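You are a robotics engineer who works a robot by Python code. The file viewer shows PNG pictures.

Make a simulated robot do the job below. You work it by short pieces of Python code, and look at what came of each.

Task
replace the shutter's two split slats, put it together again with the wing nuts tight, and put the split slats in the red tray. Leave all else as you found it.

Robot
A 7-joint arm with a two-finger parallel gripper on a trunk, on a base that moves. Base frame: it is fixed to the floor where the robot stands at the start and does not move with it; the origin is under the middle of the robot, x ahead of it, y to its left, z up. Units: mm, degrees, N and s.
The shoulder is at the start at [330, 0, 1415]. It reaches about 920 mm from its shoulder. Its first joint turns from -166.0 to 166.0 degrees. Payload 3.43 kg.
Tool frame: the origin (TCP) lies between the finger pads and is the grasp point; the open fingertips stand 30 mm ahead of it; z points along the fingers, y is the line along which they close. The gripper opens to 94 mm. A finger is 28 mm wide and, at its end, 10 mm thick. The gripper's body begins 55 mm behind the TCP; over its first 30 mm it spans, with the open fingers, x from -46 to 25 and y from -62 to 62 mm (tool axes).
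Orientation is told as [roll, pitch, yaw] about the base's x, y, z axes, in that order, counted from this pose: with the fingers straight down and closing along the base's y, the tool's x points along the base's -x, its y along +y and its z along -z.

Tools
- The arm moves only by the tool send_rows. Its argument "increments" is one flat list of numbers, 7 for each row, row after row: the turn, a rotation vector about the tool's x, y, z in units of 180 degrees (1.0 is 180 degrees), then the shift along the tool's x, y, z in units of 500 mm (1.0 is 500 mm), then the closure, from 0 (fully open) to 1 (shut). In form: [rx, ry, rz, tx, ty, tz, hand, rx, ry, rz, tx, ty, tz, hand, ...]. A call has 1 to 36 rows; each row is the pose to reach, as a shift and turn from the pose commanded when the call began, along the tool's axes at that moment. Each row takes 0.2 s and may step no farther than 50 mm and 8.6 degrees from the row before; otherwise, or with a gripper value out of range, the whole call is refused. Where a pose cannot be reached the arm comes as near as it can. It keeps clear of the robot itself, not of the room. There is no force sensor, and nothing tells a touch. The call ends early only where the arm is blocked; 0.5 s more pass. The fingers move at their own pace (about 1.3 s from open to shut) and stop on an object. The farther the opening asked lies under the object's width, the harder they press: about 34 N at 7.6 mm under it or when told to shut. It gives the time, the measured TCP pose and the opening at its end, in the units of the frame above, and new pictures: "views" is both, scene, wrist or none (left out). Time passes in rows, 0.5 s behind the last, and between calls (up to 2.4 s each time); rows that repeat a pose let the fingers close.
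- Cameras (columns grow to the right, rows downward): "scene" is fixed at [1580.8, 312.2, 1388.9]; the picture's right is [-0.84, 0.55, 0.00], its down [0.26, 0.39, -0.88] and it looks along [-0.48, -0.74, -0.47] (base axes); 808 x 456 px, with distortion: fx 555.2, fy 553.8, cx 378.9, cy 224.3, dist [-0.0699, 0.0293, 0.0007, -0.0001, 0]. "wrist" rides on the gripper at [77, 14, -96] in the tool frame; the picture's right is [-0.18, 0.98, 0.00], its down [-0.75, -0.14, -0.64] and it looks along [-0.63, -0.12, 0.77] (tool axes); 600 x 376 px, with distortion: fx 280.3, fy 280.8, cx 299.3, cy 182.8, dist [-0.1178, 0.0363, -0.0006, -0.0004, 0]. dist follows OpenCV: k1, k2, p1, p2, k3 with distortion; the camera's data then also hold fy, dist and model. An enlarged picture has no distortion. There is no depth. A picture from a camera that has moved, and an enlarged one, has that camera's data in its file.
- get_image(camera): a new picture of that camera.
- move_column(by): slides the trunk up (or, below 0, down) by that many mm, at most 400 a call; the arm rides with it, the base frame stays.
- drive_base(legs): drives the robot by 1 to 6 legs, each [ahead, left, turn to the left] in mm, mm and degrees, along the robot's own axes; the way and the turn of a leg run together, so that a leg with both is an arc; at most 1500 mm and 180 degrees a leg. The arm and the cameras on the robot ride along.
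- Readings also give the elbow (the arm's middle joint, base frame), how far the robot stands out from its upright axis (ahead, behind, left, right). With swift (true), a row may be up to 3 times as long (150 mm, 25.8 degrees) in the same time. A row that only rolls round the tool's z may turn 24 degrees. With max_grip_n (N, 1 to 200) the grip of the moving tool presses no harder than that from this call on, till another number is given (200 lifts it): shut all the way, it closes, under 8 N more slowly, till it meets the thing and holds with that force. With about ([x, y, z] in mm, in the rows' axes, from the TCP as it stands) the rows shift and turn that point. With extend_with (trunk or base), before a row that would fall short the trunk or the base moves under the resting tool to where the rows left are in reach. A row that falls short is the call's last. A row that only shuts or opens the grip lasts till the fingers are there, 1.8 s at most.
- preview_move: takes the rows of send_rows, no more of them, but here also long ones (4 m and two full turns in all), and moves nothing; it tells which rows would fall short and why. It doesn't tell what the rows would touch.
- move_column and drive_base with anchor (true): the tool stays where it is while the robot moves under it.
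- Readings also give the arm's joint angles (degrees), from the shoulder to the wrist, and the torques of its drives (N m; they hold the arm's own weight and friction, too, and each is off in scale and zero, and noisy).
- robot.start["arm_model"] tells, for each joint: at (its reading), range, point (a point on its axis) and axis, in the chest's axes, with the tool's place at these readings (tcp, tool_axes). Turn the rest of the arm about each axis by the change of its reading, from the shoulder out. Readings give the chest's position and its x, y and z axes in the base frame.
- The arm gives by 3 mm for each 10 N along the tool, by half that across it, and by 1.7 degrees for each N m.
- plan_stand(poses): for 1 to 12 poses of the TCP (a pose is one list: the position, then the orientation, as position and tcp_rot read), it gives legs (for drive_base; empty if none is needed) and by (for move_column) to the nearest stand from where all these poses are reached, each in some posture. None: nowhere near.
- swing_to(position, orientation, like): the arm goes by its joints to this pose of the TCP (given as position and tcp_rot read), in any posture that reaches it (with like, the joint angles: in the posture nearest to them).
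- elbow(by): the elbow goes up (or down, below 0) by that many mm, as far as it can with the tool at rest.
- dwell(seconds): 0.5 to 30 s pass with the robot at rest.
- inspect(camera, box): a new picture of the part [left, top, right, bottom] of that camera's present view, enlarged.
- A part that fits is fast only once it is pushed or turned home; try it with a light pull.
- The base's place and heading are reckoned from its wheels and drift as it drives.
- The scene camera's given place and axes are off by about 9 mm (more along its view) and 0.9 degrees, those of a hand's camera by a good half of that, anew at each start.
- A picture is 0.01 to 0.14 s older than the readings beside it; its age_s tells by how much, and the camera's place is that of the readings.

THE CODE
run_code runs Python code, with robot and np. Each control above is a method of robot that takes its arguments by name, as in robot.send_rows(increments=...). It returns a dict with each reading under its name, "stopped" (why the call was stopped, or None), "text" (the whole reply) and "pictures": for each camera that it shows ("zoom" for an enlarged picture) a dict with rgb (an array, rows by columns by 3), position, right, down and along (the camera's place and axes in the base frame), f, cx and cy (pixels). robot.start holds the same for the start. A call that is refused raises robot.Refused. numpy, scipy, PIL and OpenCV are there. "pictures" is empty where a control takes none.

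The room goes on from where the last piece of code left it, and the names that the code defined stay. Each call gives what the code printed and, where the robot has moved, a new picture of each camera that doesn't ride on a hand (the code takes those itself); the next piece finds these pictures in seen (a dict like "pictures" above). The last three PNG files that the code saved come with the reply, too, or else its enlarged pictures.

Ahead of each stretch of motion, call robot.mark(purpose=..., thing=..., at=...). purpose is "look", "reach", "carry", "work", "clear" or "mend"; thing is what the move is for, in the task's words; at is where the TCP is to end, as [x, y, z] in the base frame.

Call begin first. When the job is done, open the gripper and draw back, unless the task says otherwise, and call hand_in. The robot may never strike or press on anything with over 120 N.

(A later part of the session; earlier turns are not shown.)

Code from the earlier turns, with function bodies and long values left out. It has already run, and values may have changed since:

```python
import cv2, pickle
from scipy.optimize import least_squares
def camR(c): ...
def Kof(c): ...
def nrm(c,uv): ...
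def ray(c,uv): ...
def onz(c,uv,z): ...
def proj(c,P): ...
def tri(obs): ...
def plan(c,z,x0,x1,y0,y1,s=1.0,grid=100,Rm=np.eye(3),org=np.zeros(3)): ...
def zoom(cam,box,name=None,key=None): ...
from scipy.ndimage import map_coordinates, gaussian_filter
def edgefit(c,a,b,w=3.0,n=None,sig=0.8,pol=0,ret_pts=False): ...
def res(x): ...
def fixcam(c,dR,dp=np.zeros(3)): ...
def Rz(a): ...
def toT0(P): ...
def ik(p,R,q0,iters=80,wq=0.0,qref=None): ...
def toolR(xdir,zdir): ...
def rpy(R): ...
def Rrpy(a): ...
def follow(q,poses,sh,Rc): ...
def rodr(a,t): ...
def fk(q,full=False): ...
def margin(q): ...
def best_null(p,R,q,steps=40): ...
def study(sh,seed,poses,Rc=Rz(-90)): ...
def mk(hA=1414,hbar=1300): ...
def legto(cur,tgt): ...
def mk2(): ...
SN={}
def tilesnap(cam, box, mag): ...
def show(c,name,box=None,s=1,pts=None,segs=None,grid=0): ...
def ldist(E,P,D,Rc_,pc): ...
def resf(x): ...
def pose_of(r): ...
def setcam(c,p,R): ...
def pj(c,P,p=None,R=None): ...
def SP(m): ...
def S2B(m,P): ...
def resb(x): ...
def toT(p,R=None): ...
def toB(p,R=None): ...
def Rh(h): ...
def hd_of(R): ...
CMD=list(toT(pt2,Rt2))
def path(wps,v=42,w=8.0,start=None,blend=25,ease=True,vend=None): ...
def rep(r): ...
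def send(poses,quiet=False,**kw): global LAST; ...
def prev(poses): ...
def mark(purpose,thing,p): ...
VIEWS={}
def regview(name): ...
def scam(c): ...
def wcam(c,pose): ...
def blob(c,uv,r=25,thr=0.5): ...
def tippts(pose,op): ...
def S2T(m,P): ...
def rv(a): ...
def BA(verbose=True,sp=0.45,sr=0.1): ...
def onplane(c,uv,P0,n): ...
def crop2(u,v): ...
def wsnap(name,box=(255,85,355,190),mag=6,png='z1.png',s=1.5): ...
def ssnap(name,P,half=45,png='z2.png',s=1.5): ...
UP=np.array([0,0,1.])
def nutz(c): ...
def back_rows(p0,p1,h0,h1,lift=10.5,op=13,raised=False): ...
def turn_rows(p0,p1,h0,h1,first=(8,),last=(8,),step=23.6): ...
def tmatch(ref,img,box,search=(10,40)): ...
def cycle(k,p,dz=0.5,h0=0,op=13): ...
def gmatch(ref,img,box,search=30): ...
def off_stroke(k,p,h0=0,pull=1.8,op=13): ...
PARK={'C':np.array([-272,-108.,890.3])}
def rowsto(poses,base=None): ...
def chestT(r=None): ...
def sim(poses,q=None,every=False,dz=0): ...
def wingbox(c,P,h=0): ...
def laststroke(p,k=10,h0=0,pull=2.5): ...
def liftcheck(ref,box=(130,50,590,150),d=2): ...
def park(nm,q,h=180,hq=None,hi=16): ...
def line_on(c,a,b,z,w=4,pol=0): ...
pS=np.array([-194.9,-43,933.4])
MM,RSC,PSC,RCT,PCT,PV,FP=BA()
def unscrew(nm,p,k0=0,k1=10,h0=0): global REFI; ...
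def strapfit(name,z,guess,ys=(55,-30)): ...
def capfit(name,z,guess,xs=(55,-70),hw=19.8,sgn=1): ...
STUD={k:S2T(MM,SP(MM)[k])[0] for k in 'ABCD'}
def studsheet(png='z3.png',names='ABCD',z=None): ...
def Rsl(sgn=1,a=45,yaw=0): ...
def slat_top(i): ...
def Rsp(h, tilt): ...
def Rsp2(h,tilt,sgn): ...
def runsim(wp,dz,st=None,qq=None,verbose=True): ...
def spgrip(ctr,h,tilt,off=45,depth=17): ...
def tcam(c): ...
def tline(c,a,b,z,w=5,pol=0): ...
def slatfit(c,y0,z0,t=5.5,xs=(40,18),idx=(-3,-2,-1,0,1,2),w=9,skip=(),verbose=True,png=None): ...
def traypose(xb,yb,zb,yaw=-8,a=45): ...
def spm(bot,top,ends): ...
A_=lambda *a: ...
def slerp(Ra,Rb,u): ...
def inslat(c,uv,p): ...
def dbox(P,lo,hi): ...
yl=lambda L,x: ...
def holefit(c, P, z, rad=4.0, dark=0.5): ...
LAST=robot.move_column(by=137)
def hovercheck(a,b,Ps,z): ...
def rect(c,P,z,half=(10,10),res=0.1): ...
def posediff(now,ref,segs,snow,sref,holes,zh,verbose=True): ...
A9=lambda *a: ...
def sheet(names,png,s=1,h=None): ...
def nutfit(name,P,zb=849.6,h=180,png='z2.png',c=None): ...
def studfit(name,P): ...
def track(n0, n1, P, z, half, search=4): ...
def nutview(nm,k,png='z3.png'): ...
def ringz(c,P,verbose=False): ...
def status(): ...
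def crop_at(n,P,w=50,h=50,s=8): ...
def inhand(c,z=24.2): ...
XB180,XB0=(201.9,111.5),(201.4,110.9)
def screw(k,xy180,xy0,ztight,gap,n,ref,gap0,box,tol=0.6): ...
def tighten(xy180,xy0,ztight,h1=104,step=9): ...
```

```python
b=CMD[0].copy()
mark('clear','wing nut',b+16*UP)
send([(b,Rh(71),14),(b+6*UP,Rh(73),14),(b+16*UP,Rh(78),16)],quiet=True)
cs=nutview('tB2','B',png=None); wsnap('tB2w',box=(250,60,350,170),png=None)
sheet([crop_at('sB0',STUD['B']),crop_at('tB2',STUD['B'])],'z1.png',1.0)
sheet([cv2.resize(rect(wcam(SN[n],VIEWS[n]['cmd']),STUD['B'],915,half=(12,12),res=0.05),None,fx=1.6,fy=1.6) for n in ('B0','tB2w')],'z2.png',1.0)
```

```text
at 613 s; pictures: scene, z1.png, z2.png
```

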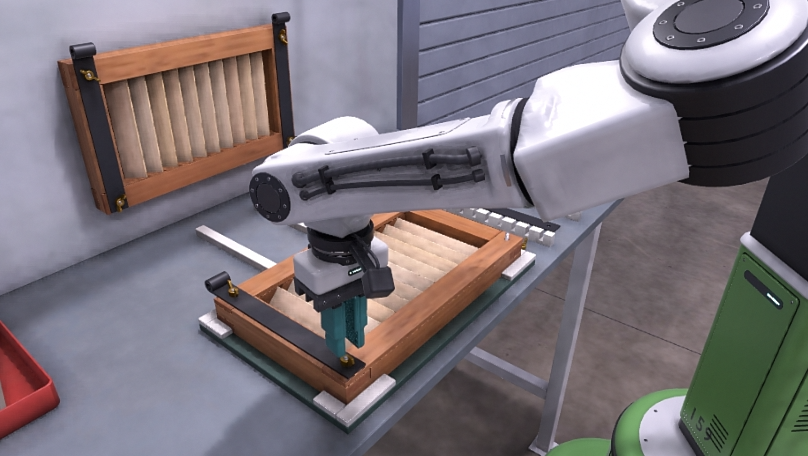

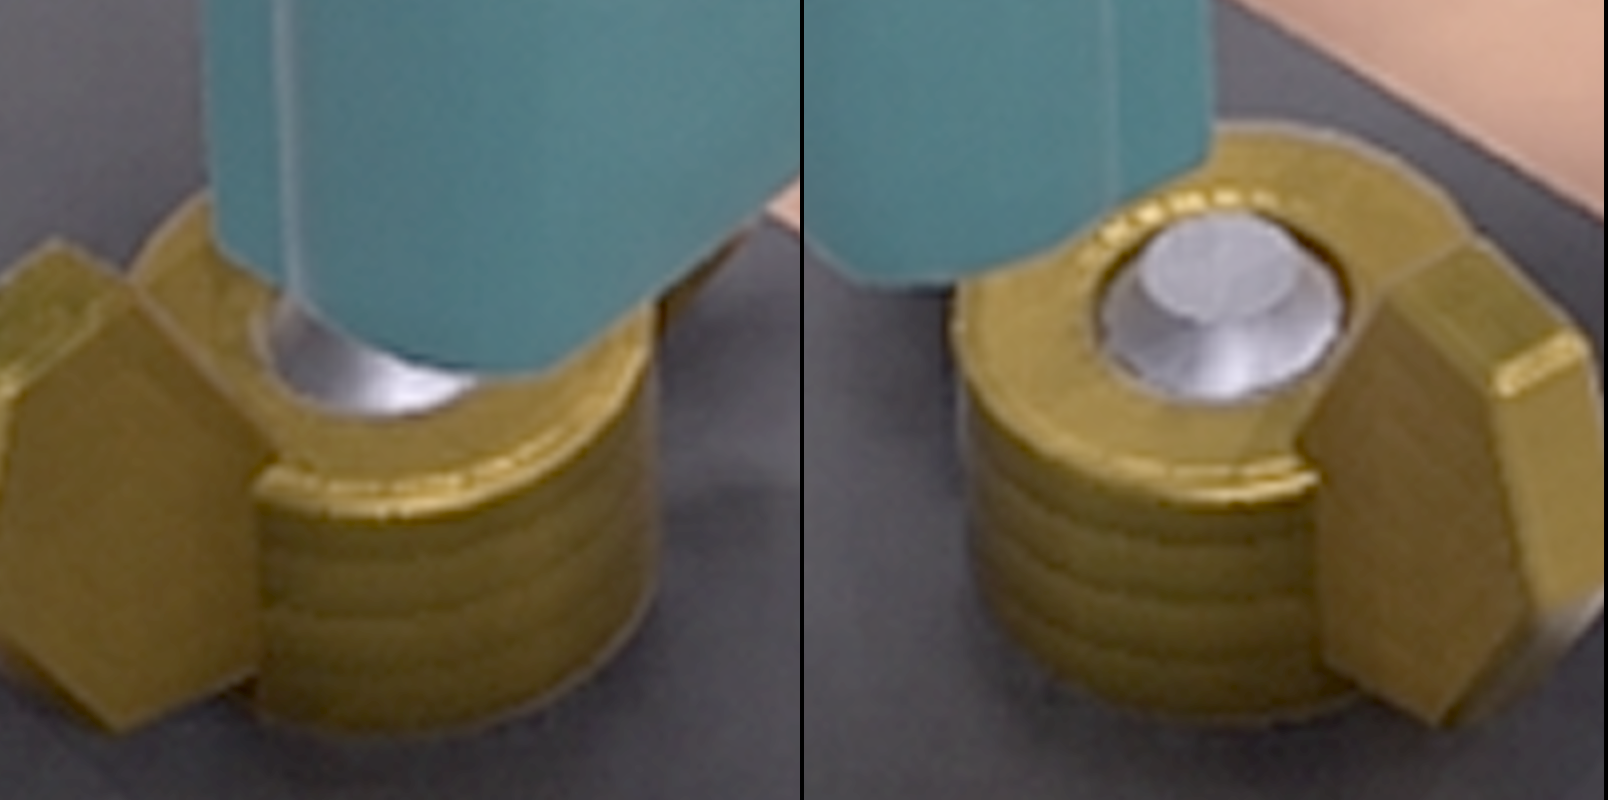

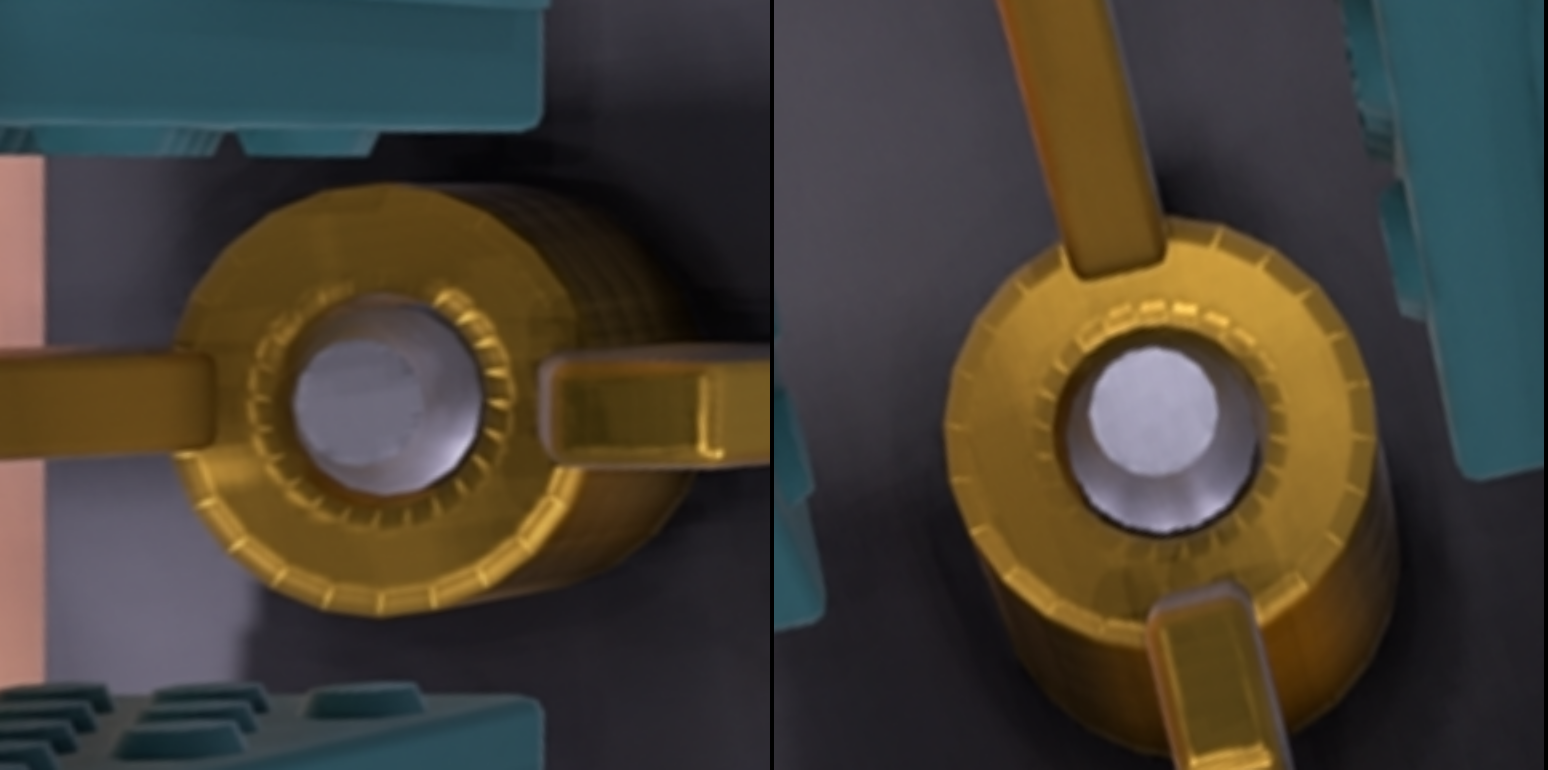

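```python
def circ(c,P,z,r0,angs,w=0.7,chan=None,pol=-1):
    im=c['rgb'].astype(float); f=im.sum(2) if chan is None else (im[...,0]-im[...,2]); f=gaussian_filter(f,0.8); P=np.array(P[:2],float)
    for it in range(4):
        pts=[]
        for a in angs:
            d=np.array([np.cos(a),np.sin(a)]); rs=np.arange(r0-w,r0+w,0.01); Q=P+rs[:,None]*d; uv=pj(c,np.c_[Q,np.full(len(rs),z)])
            g=pol*np.gradient(map_coordinates(f,[uv[:,1],uv[:,0]],order=3,prefilter=False)); i=np.argmax(g)
            if 2<i<len(rs)-3: pts.append(Q[i])
        pts=np.array(pts); s=least_squares(lambda x: np.linalg.norm(pts-x[:2],axis=1)-x[2],[*P,r0],loss='soft_l1',f_scale=0.03); P=s.x[:2]; r0=s.x[2]; w=max(0.25,w*0.6)
    return s.x,np.median(np.abs(s.fun)),len(pts)
def depth(n,P):
    c=wcam(SN[n],VIEWS[n]['cmd']); P=holefit(c,P,915,rad=6.5)[0]; v=c['position'][:2]-P; sl=np.linalg.norm(v)/(c['position'][2]-915); v/=np.linalg.norm(v); a0=np.arctan2(v[1],v[0])
    st=circ(c,P,916.8,2.0,a0+np.radians(np.arange(0,360,6)),w=0.6)
    rg=circ(c,P,914.4,6.7,a0+np.radians(np.r_[np.arange(95,150,2.5),np.arange(185,265,2.5)]) if False else a0+np.radians(np.r_[np.arange(92,152,2),np.arange(200,268,2)]),w=0.7,chan=1)
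    d=rg[0][:2]-st[0][:2]; print(n,'stud',st[0].round(2),round(st[1],3),st[2],'ring',rg[0].round(2),round(rg[1],3),rg[2],'along',round(d@v,3),'across',round(np.cross(v,d),3),'dz',round(-(d@v)/sl,2))
for n,k in (('A0','A'),('B0','B'),('D0','D'),('tA2w','A'),('tB2w','B')): depth(n,STUD[k])
```

```text
Traceback (most recent call last):
  File "code168", line 16, in <module>
    for n,k in (('A0','A'),('B0','B'),('D0','D'),('tA2w','A'),('tB2w','B')): depth(n,STUD[k])
                                                                             ~~~~~^^^^^^^^^^^
  File "code168", line 15, in depth
    d=rg[0][:2]-st[0][:2]; print(n,'stud',st[0].round(2),round(st[1],3),st[2],'ring',rg[0].round(2),round(rg[1],3),rg[2],'along',round(d@v,3),'across',round(np.cross(v,d),3),'dz',round(-(d@v)/sl,2))
                                                                                                                                                       ~~~~~^^^^^^^^^^^^^^^^^
TypeError: type numpy.ndarray doesn't define __round__ method
at 613 s; pictures: none, as the robot has not moved
```

```python
def depth(n,P):
    c=wcam(SN[n],VIEWS[n]['cmd']); P=holefit(c,P,915,rad=6.5)[0]; v=c['position'][:2]-P; sl=np.linalg.norm(v)/(c['position'][2]-915); v/=np.linalg.norm(v); a0=np.arctan2(v[1],v[0])
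    st=circ(c,P,916.8,2.0,a0+np.radians(np.arange(0,360,6)),w=0.6)
    rg=circ(c,P,914.4,6.7,a0+np.radians(np.r_[np.arange(92,152,2),np.arange(200,268,2)]),w=0.7,chan=1)
    d=rg[0][:2]-st[0][:2]; print(n,'stud',st[0].round(2),round(st[1],3),st[2],'ring',rg[0].round(2),round(rg[1],3),rg[2],'along %.3f across %.3f dz %.2f'%(d@v,v[0]*d[1]-v[1]*d[0],-(d@v)/sl))
    im=cv2.resize(rect(c,P,916.8,half=(9,9),res=0.05),None,fx=1,fy=1); cv2.circle(im,tuple((((st[0][:2]-P)+9)*20*16).astype(int)),int(st[0][2]*20*16),(0,255,0),1,cv2.LINE_AA,4)
    im2=rect(c,P,914.4,half=(9,9),res=0.05); cv2.circle(im2,tuple((((rg[0][:2]-P)+9)*20*16).astype(int)),int(rg[0][2]*20*16),(0,255,0),1,cv2.LINE_AA,4)
    return np.vstack([im,im2])
sheet([depth(n,STUD[k]) for n,k in (('A0','A'),('B0','B'),('D0','D'),('tA2w','A'),('tB2w','B'))],'z1.png',1.0)
```

```text
A0 stud [ 202.29 -109.53    1.95] 0.019 55 ring [ 201.63 -109.44    6.74] 0.01 64 along -0.660 across 0.027 dz 1.22
B0 stud [202.   110.32   1.95] 0.023 51 ring [201.43 110.35   6.78] 0.011 64 along -0.568 across -0.021 dz 1.03
D0 stud [-193.32  110.59    1.97] 0.018 52 ring [-193.97  110.64    6.77] 0.01 64 along -0.653 across -0.014 dz 1.20
tA2w stud [ 202.59 -109.94    1.97] 0.01 60 ring [ 202.42 -110.55    6.8 ] 0.011 64 along -0.634 across -0.003 dz 1.14
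tB2w stud [201.98 111.63   1.96] 0.01 60 ring [201.8  111.04   6.75] 0.01 64 along -0.615 across 0.002 dz 1.15
at 613 s; pictures: z1.png
```

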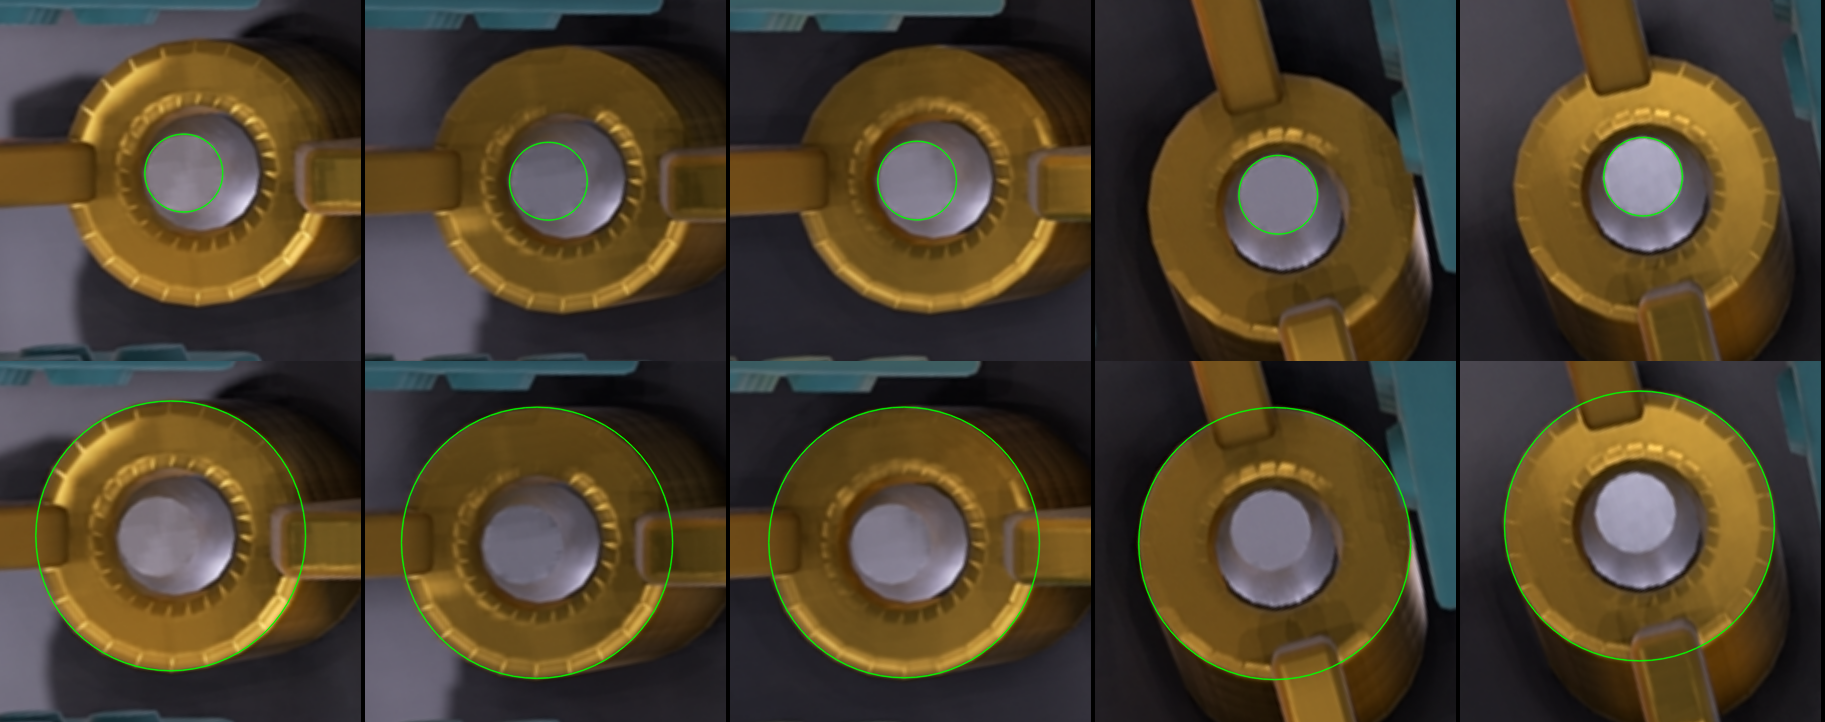

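```python
qs=PARK['sCD'].copy(); Rs_=Rh(89.9)
pp=path([([150,90,972],Rh(80),20),([-345,-38,966],Rs_,40),(qs+32*UP,Rs_,40,18)],blend=25,v=45)
s_=sim(pp); print(all(o[1] for o in s_),s_[-1][0].round(0),len(pp)); prev(pp)
mark('reach','hinge strap',qs); send(pp)
c=wsnap('X0',box=(215,0,400,250),mag=4,png='z1.png',s=0.9)
strapfit('X0',852.8,(-378.5,-43)); strapfit('S4',852.8,(-378.5,-43))
for n in ('X0','S4'):
    o=holefit(wcam(SN[n],VIEWS[n]['cmd']),(-378.5,-109),852.8); print(n,o[0].round(2),o[1])
SN['sX0']=tilesnap('scene',[180,240,400,400],4); show(SN['sX0'],'z2.png',s=1.4,grid=50)
```

```text
True [  13.   16.   77.  103.  -16. -106.  -52.] 18
18 rows: every row is in reach
t 616.6 cmd [-378.5  -43.   911. ] h 89.9 err [ 1.5 -1.3  2.5] [ 0.   0.1 -0.2] open 39.4 q [16.5, 36.5, 92.6, 99.5, -36.8, -96.0, -72.0] tq [-0.75, 9.77, -4.5, 4.18, -0.88, -0.01, 0.12] el [ -50.   16. 1112.] chest z 1413.2 
[[-394.13, 12.0, 852.8], [-394.06, -73.0, 852.8]] -89.95 0.36
[[-362.89, 12.0, 852.8], [-363.4, -72.97, 852.8]] -90.34 0.15
centre -378.6517059446874 heading 89.85518005519816
[[-394.37, 12.0, 852.8], [-394.46, -73.04, 852.8]] -90.06 0.34
[[-363.06, 12.01, 852.8], [-363.7, -72.95, 852.8]] -90.43 0.18
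centre -378.9476950644888 heading 89.75380840160325
X0 [-379.03 -106.18] 3.88
S4 [-379.45 -107.77] 3.85
at 617 s; pictures: scene, z1.png, z2.png
```

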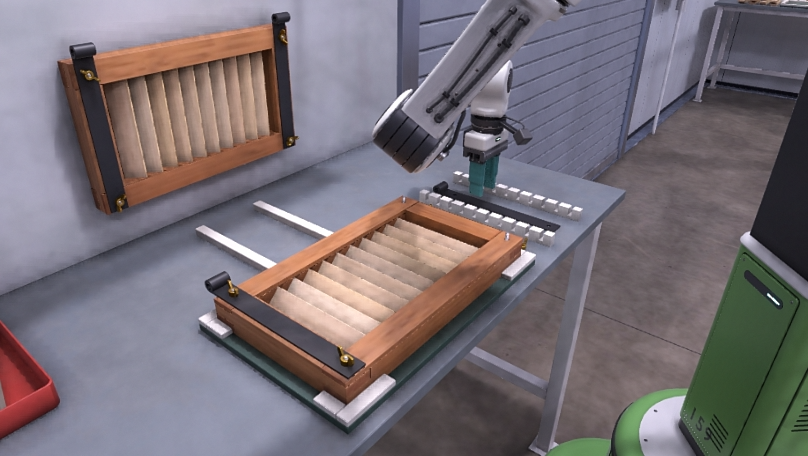

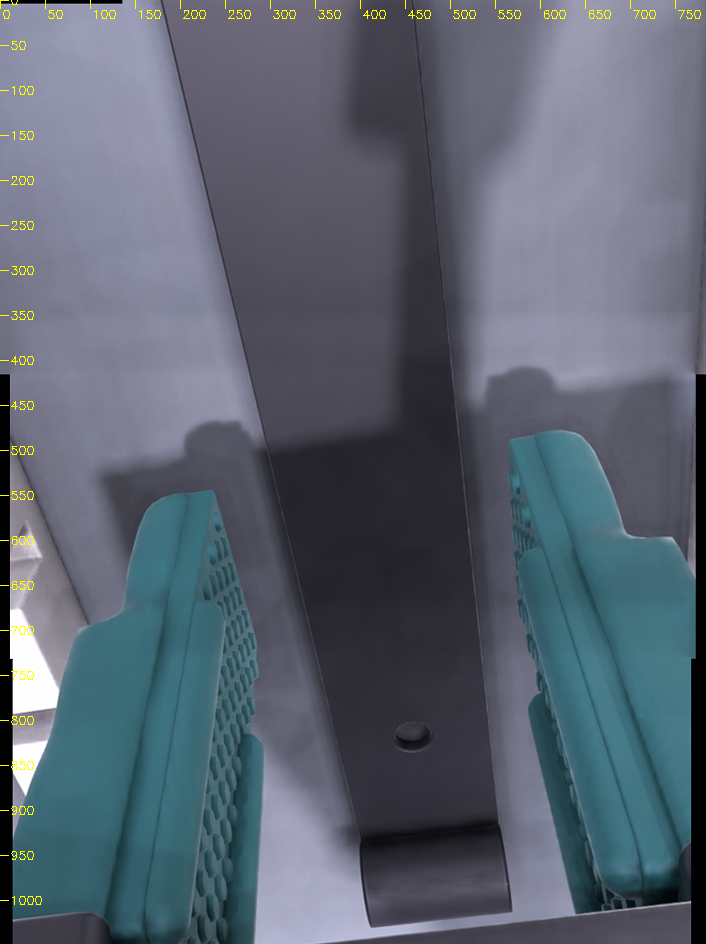

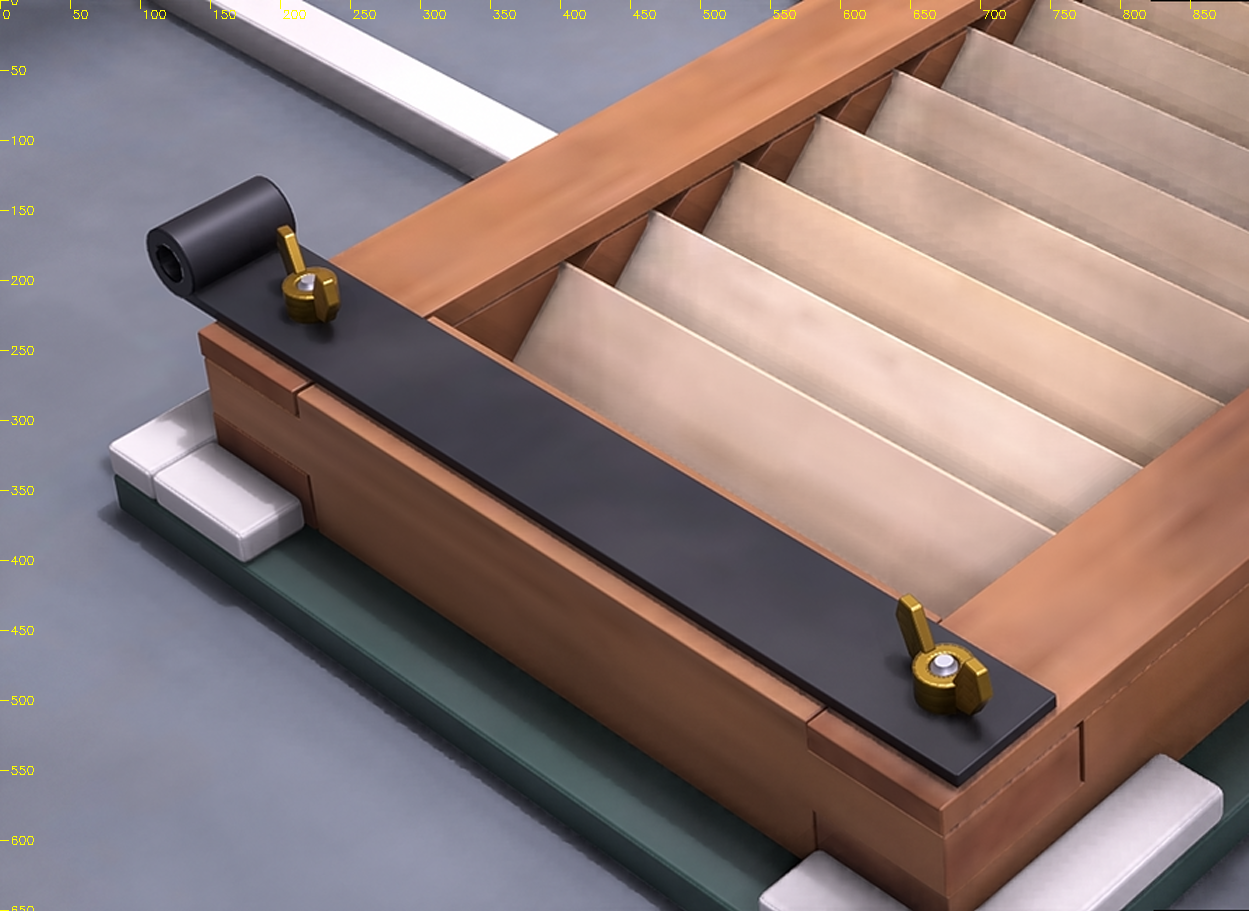

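```python
qs=np.array([-378.7,-42.4,878.6]); Rs_=Rh(89.85)
mark('reach','hinge strap',qs)
send([(qs+23*UP,Rs_,39),(qs+12*UP,Rs_,38),(qs+4*UP,Rs_,38),(qs,Rs_,37),(qs,Rs_,0)])
assert 30<LAST['opening']<33.5
Rs2=Rh(89.9)
pp=path([(qs+[0,0,30],Rs_,0,12),([-345,-43,968],Rs2,0),(pS+[-14,0,34],Rs2,0),(pS+22*UP,Rs2,0,10)],blend=20,v=28)
s_=sim(pp); print(all(o[1] for o in s_),s_[-1][0].round(0),s_[-1][2].round(0),len(pp)); prev(pp)
mark('carry','hinge strap',pS); send(pp)
SN['sX2']=tilesnap('scene',[370,165,540,260],5); show(SN['sX2'],'z1.png',s=1.4,grid=50); show(SN['sS2'],'z3.png',s=1.4,grid=50)
hovercheck('sX2','sS2',[STUD['C'],STUD['D']],928.9)
c=wsnap('X2',box=(215,0,400,290),mag=4,png=None)
for n in ('X2','S2'):
    o=holefit(wcam(SN[n],VIEWS[n]['cmd']),STUD['C'],928.9); print(n,o[0].round(2),o[1])
```

```text
t 618.7 cmd [-378.7  -42.4  878.6] h 89.8 err [-0.3 -0.8  3. ] [ 0.   0.  -0.1] open 31.8 q [16.5, 35.4, 94.4, 95.0, -35.3, -91.5, -70.8] tq [0.97, 10.0, -4.45, 4.13, -0.93, -0.11, 0.04] el [ -54.   23. 1106.] chest z 1412.6 
True [-21.  50. 112. 119. -45. -94. -63.] [ 116.   74. 1164.] 13
13 rows: every row is in reach
t 621.6 cmd [-194.9  -43.   955.4] h 89.9 err [ 1.2  0.1 -0.5] [ 0.   0.  -0.2] open 31.8 q [-20.9, 49.8, 111.6, 119.4, -45.4, -94.1, -62.6] tq [0.23, 9.79, -5.68, 4.44, -1.39, 0.04, 0.16] el [ 116.   70. 1166.] chest z 1413.2 
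now [-192.03 -106.4 ] 3.77 ref [-193.89 -107.45] 3.78 diff [1.86 1.06] stud [-194.087 -108.832]
now [-190.07  112.44] 3.85 ref [-193.1   111.57] 3.87 diff [3.03 0.87] stud [-193.708  110.533]
X2 [-195.06 -106.52] 3.94
S2 [-195.1  -108.07] 3.97
at 622 s; pictures: scene, z1.png, z3.png, z2.png
```

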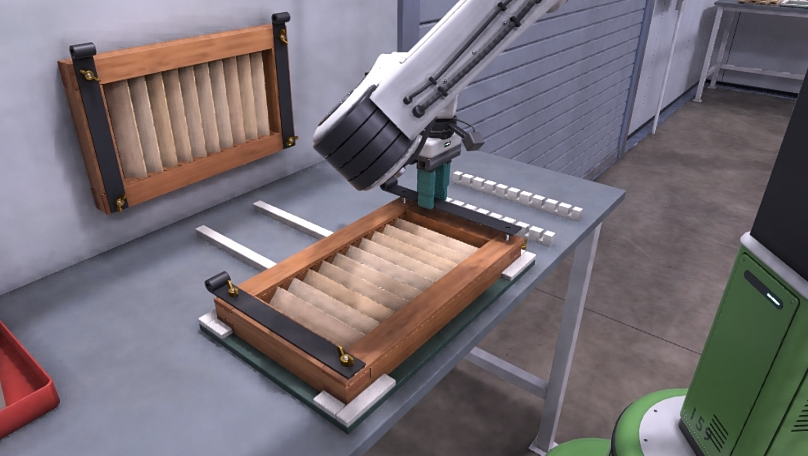

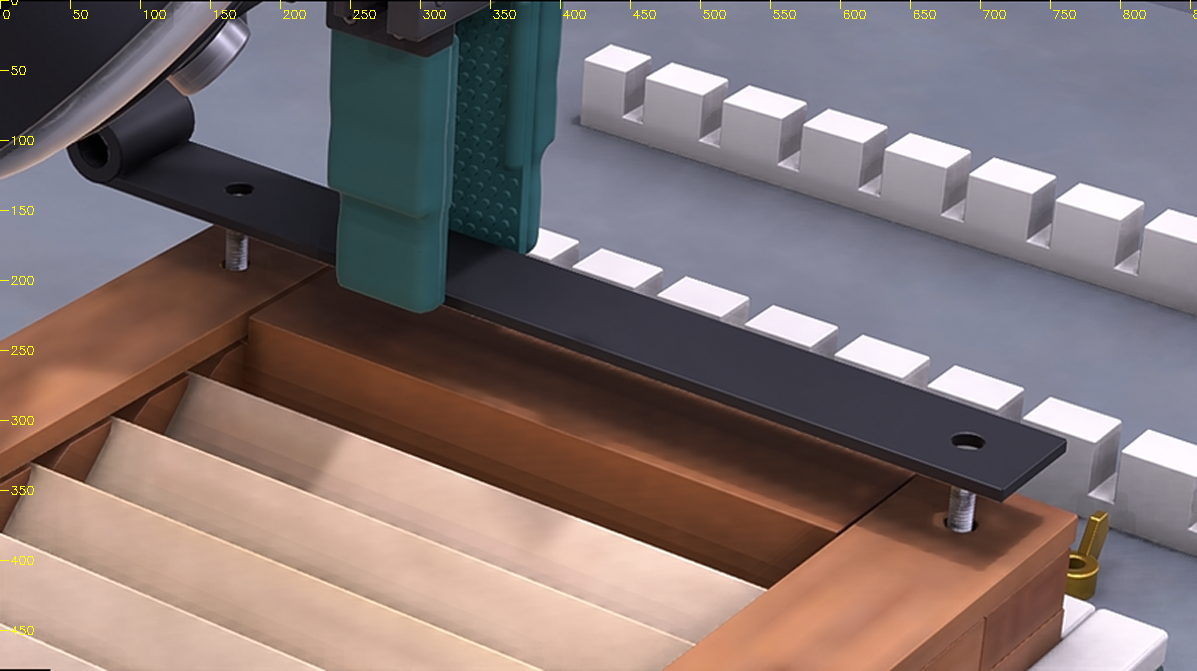

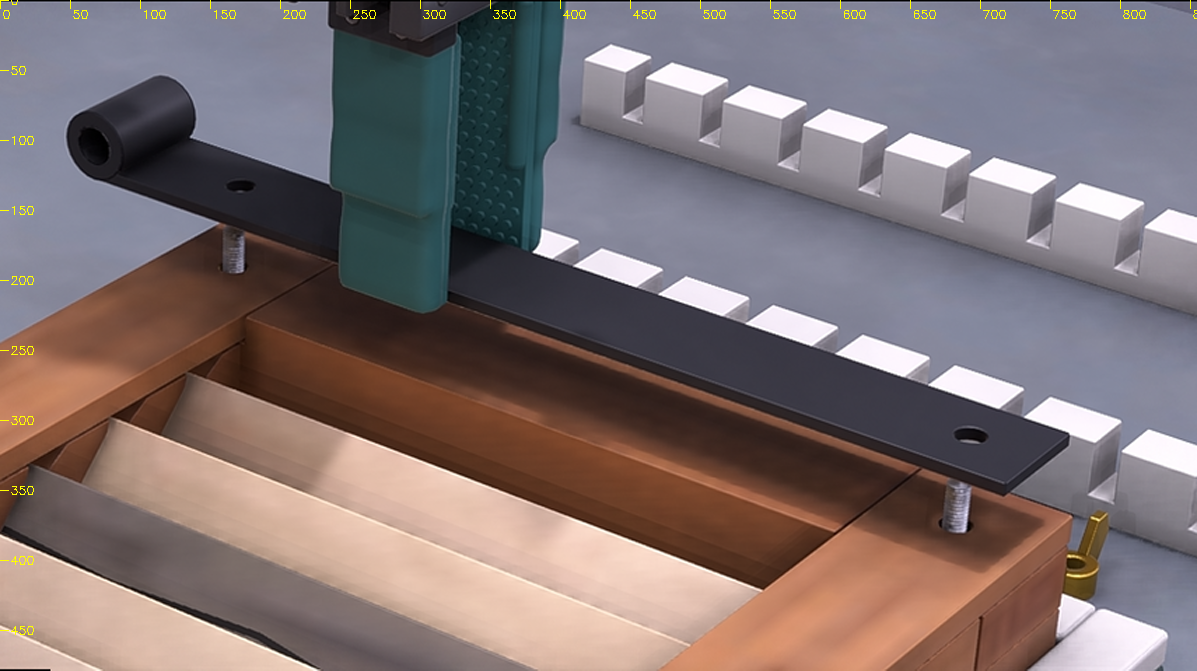

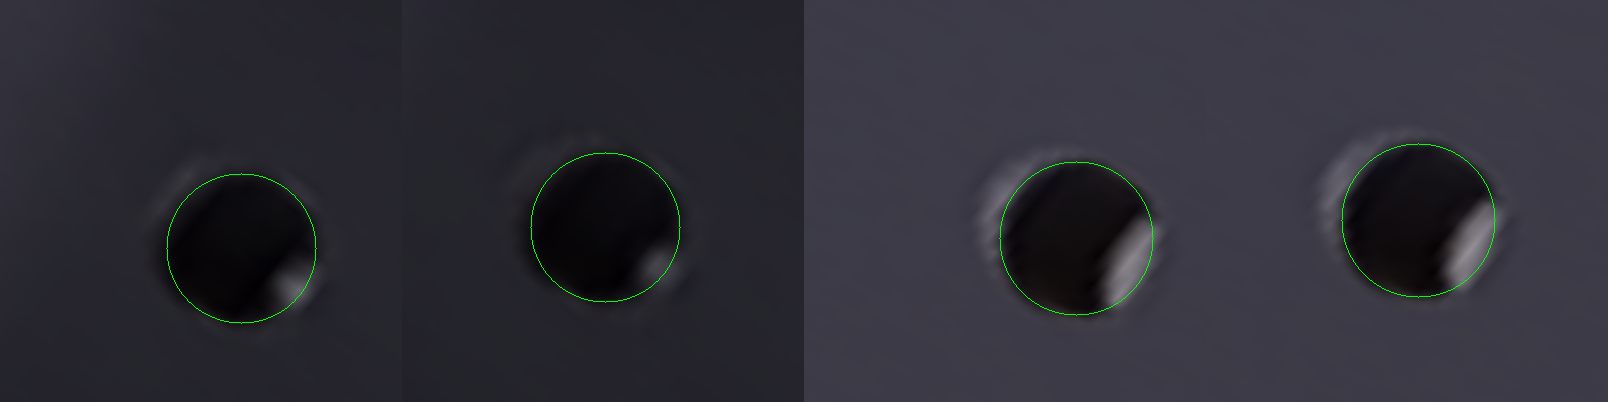

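```python
cn,cr=scam(SN['sX2']),scam(SN['sS2']); SH={}
for k in 'CD':
    P=STUD[k]*[1,1,0]+[0,0,905]; u=pj(cr,P)[0]; d,mx=gmatch(SN['sS2']['rgb'],SN['sX2']['rgb'],(int(u[0])-20,int(u[1])-12,int(u[0])+20,int(u[1])+14),search=8)
    SH[k]=(onz(cr,np.array([u+d]),905)[0]-P)[:2]; print(k,d,mx,SH[k].round(2))
sheet([SN['X2']['rgb'][:1004],SN['S2']['rgb']],'z1.png',1.0)
for n in ('X2','S2'):
    c=wcam(SN[n],VIEWS[n]['cmd'])
    for x,z in ((-172.6,903.7),(-215.4,903.7),(-179,928.9),(-210.6,928.9)):
        a,b=pj(c,[[x,45,z],[x,-20,z]])
        try: P,an,sd=line_on(c,a,b,z,w=14); print(n,x,P[:,:2].round(2).tolist(),round(an,2),sd)
        except Exception as e: print(n,x,'-')
```

```text
C [ 2. -2.] 0.92 [-1.85 -0.47]
D [ 3.5 -0.5] 0.91 [-1.04  0.74]
X2 -172.6 [[-172.03, 44.94], [-174.23, -19.8]] -91.95 3.65
X2 -215.4 [[-214.73, 41.55], [-214.79, -19.95]] -90.05 0.31
X2 -179 [[-178.98, 43.37], [-179.29, -19.97]] -90.28 1.56
X2 -210.6 [[-210.1, 40.43], [-210.23, -16.72]] -90.12 0.18
S2 -172.6 [[-171.54, 33.86], [-172.66, -19.98]] -91.19 2.33
S2 -215.4 [[-214.93, 41.55], [-215.05, -19.97]] -90.12 0.15
S2 -179 [[-178.32, 44.92], [-179.39, -19.96]] -90.95 2.33
S2 -210.6 [[-210.3, 40.25], [-210.44, -19.99]] -90.13 0.28
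at 622 s; pictures: z1.png
```

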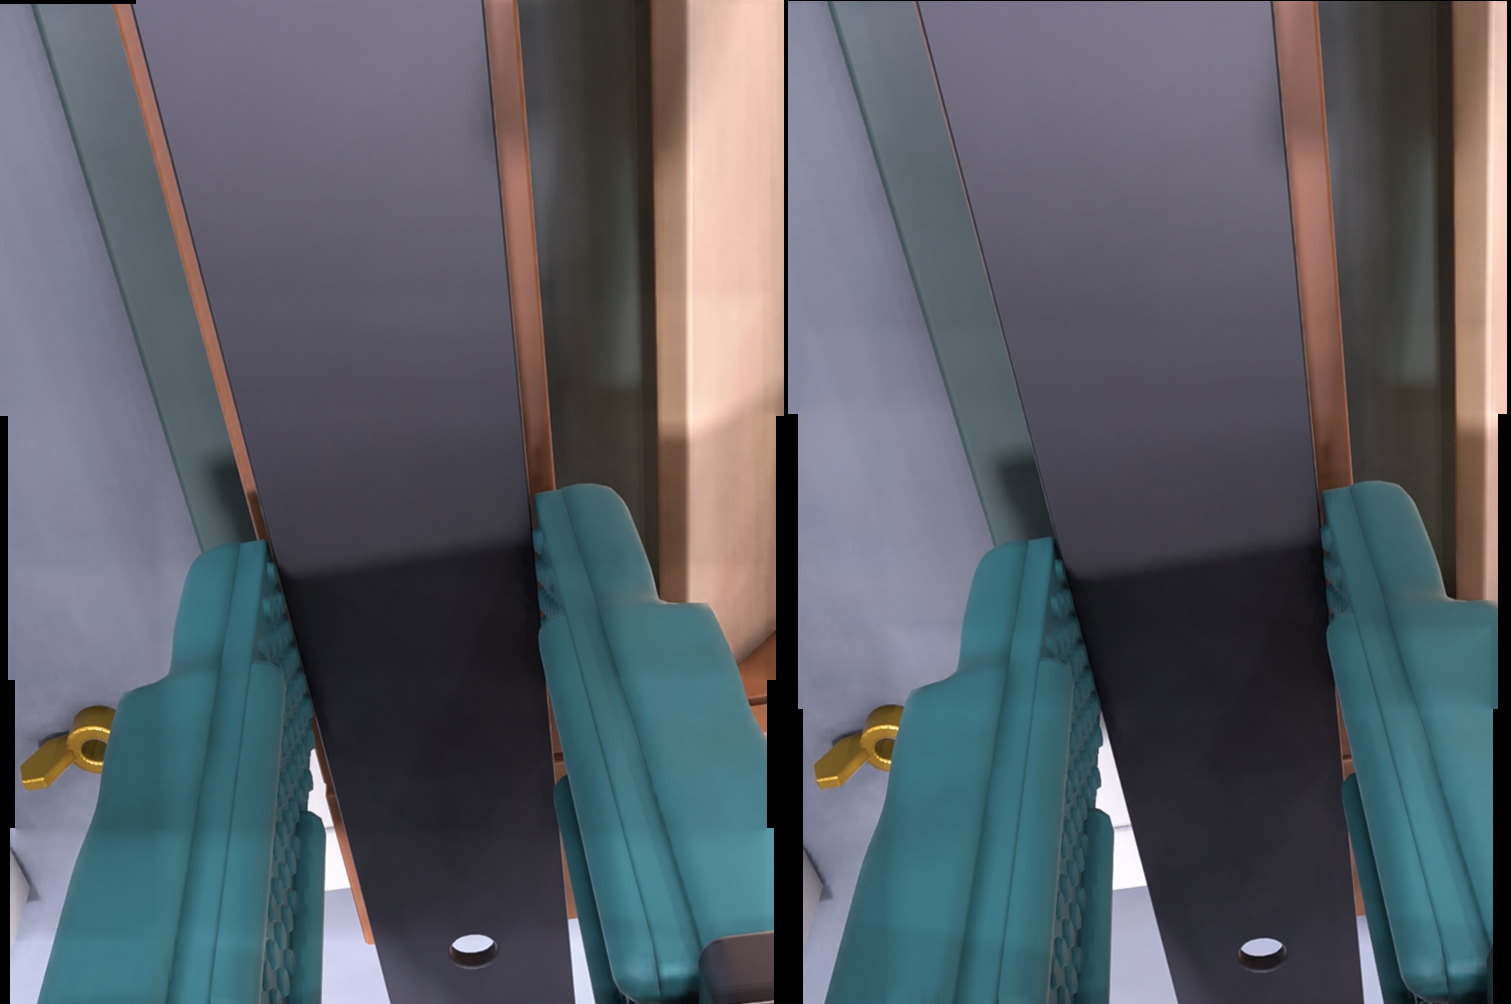

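```python
c=wcam(SN['X2'],VIEWS['X2']['cmd'])
Po,ao,so=line_on(c,(118,20),(236,480),903.7,w=5); Pi,ai,si=line_on(c,(516,20),(551,470),903.7,w=5); print(Po.round(2),ao,so,Pi.round(2),ai,si)
xo=lambda P,y: P[0,0]+(P[1,0]-P[0,0])/(P[1,1]-P[0,1])*(y-P[0,1])
print('rail middle at y=-43',(xo(Po,-43)+xo(Pi,-43))/2,'width',xo(Pi,-43)-xo(Po,-43),'heading',(ao+ai)/2+180)
Po,ao,so=line_on(c,(134,20),(255,500),928.3,w=5); Pi,ai,si=line_on(c,(487,20),(528,480),928.3,w=5); print(Po.round(2),ao,so,Pi.round(2),ai,si)
print('strap middle',(xo(Po,-43)+xo(Pi,-43))/2,'width',xo(Pi,-43)-xo(Po,-43),'heading',(ao+ai)/2+180)
for k,hn in (('C',(-192.03,-106.4)),('D',(-190.07,112.44))):
    v=PSC[:2]-STUD[k][:2]; sl=v/(PSC[2]-920); v/=np.linalg.norm(v); lat=np.array([-v[1],v[0]])
    st=holefit(scam(SN['sS2']),STUD[k],903.7,rad=4.0)[0]; st2=holefit(scam(SN['sX2']),STUD[k],903.7,rad=4.0)[0]
    print(k,'slope',sl.round(2),'lat',lat.round(2),'cap hole ref/now',st.round(2),st2.round(2))
```

```text
[[-216.55   23.32  903.7 ]
 [-216.67  -30.99  903.7 ]] -90.12717498177051 0.12 [[-173.54   15.3   903.7 ]
 [-173.55  -37.73  903.7 ]] -90.01187340978598 0.1
rail middle at y=-43 -195.12105728043556 width 43.14778557497692 heading 89.93047580422176
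[[-210.22   24.92  928.3 ]
 [-210.37  -21.34  928.3 ]] -90.18608178871429 0.07 [[-179.22   19.08  928.3 ]
 [-179.01  -26.3   928.3 ]] -89.72405989745624 1.03
strap middle -194.68301423892487 width 31.514033847775465 heading 90.04492915691473
C slope [1.67 1.27] lat [-0.61  0.8 ] cap hole ref/now [-194.73 -109.98] [-195.87 -110.44]
D slope [1.67 0.79] lat [-0.43  0.9 ] cap hole ref/now [-194.25  109.87] [-195.06  110.53]
at 622 s; pictures: none, as the robot has not moved
```

```python
def shaft_lat(c,k,zs=(906,910)):
    v=PSC[:2]-STUD[k][:2]; v/=np.linalg.norm(v); lat=np.array([-v[1],v[0]]); ls=np.arange(-7,7,0.02); im=gaussian_filter(c['rgb'].astype(float),(0.6,0.6,0)); f=im[...,2]/(im[...,0]+20)+im[...,2]/400
    pr=np.mean([map_coordinates(f,pj(c,np.c_[STUD[k][:2]+ls[:,None]*lat,np.full(len(ls),z)]).T[::-1],order=1) for z in np.linspace(*zs,9)],0); g=np.gradient(pr)
    a,b=ls[np.argmax(g*(ls<0))],ls[np.argmin(g*(ls>0))]; return (a+b)/2,b-a,lat
for k,hn in (('C',(-192.03,-106.4)),('D',(-190.07,112.44))):
    m,w,lat=shaft_lat(scam(SN['sX2']),k); dl=(np.array(hn)-STUD[k][:2])@lat-m; print(k,'stud lat %.2f width %.2f; hole minus stud, lateral %.2f'%(m,w,dl),'-> dy',round((dl-lat[0]*0.3)/lat[1],2))
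```

```text
C stud lat 0.40 width 6.08; hole minus stud, lateral 0.29 -> dy 0.59
D stud lat 0.54 width 5.92; hole minus stud, lateral -0.37 -> dy -0.27
at 622 s; pictures: none, as the robot has not moved
```

```python
ps=pS+[-0.3,-0.2,0]; Rs2=Rh(89.98)
mark('carry','hinge strap',ps)
send([(ps+d*UP,Rs2,0) for d in (19,16,14,12,10,8)])
SN['sX3']=tilesnap('scene',[370,165,540,260],5); show(SN['sX3'],'z1.png',s=1.4,grid=50)
c=wsnap('X3',box=(270,200,370,263),mag=6,png='z2.png',s=1.3)
```

```text
t 623.2 cmd [-195.2  -43.2  941.4] h 90.0 err [-0.4 -1.2  1. ] [ 0.3 -0.1 -0. ] open 31.8 q [-20.8, 49.1, 112.5, 117.6, -44.5, -92.9, -62.1] tq [1.07, 8.92, -6.08, 4.45, -0.59, 0.76, 0.15] el [ 116.   75. 1158.] chest z 1413.0
at 623 s; pictures: scene, z1.png, z2.png
```

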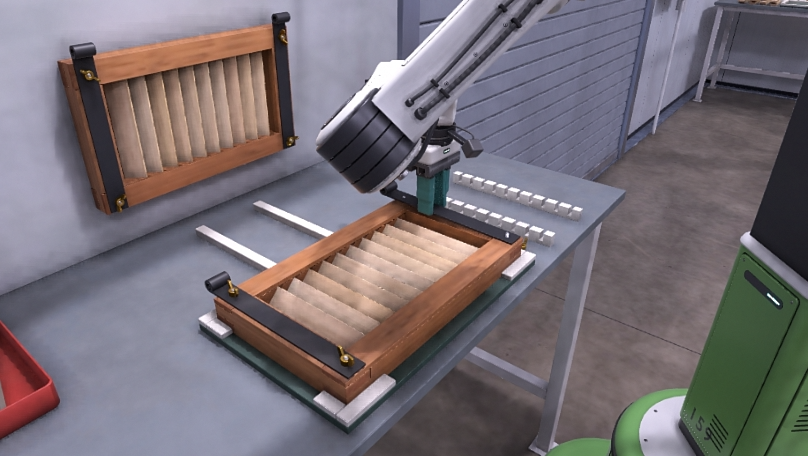

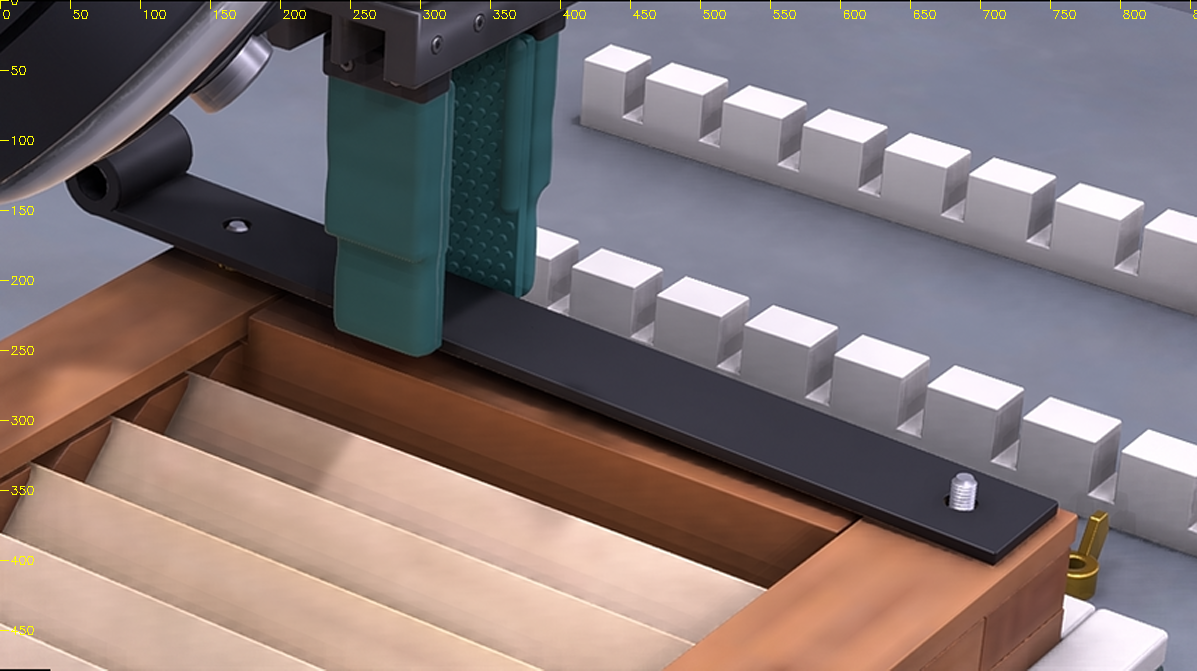

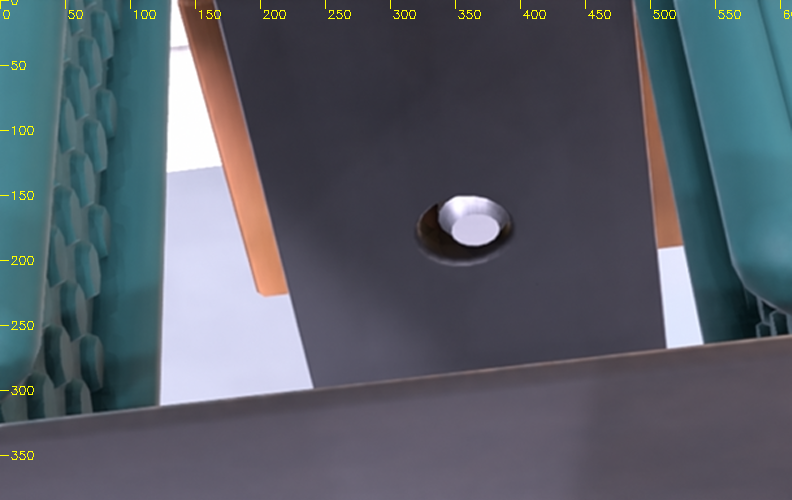

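```python
ps=pS+[0.2,0.9,0]
mark('carry','hinge strap',ps)
send([(ps+d*UP,Rs2,0) for d in (8,7,5)])
SN['sX4']=tilesnap('scene',[370,165,540,260],5); show(SN['sX4'],'z1.png',s=1.4,grid=50)
c=wsnap('X4',box=(270,200,370,263),mag=6,png='z2.png',s=1.3)
```

```text
t 624.0 cmd [-194.7  -42.1  938.4] h 90.0 err [-0.3 -2.6  2.4] [ 0.6  0.1 -0. ] open 31.8 q [-21.0, 49.0, 112.7, 117.0, -44.8, -92.5, -61.6] tq [-0.2, 9.31, -5.16, 4.2, -0.75, -0.01, 0.07] el [ 115.   78. 1160.] chest z 1413.2
at 624 s; pictures: scene, z1.png, z2.png
```

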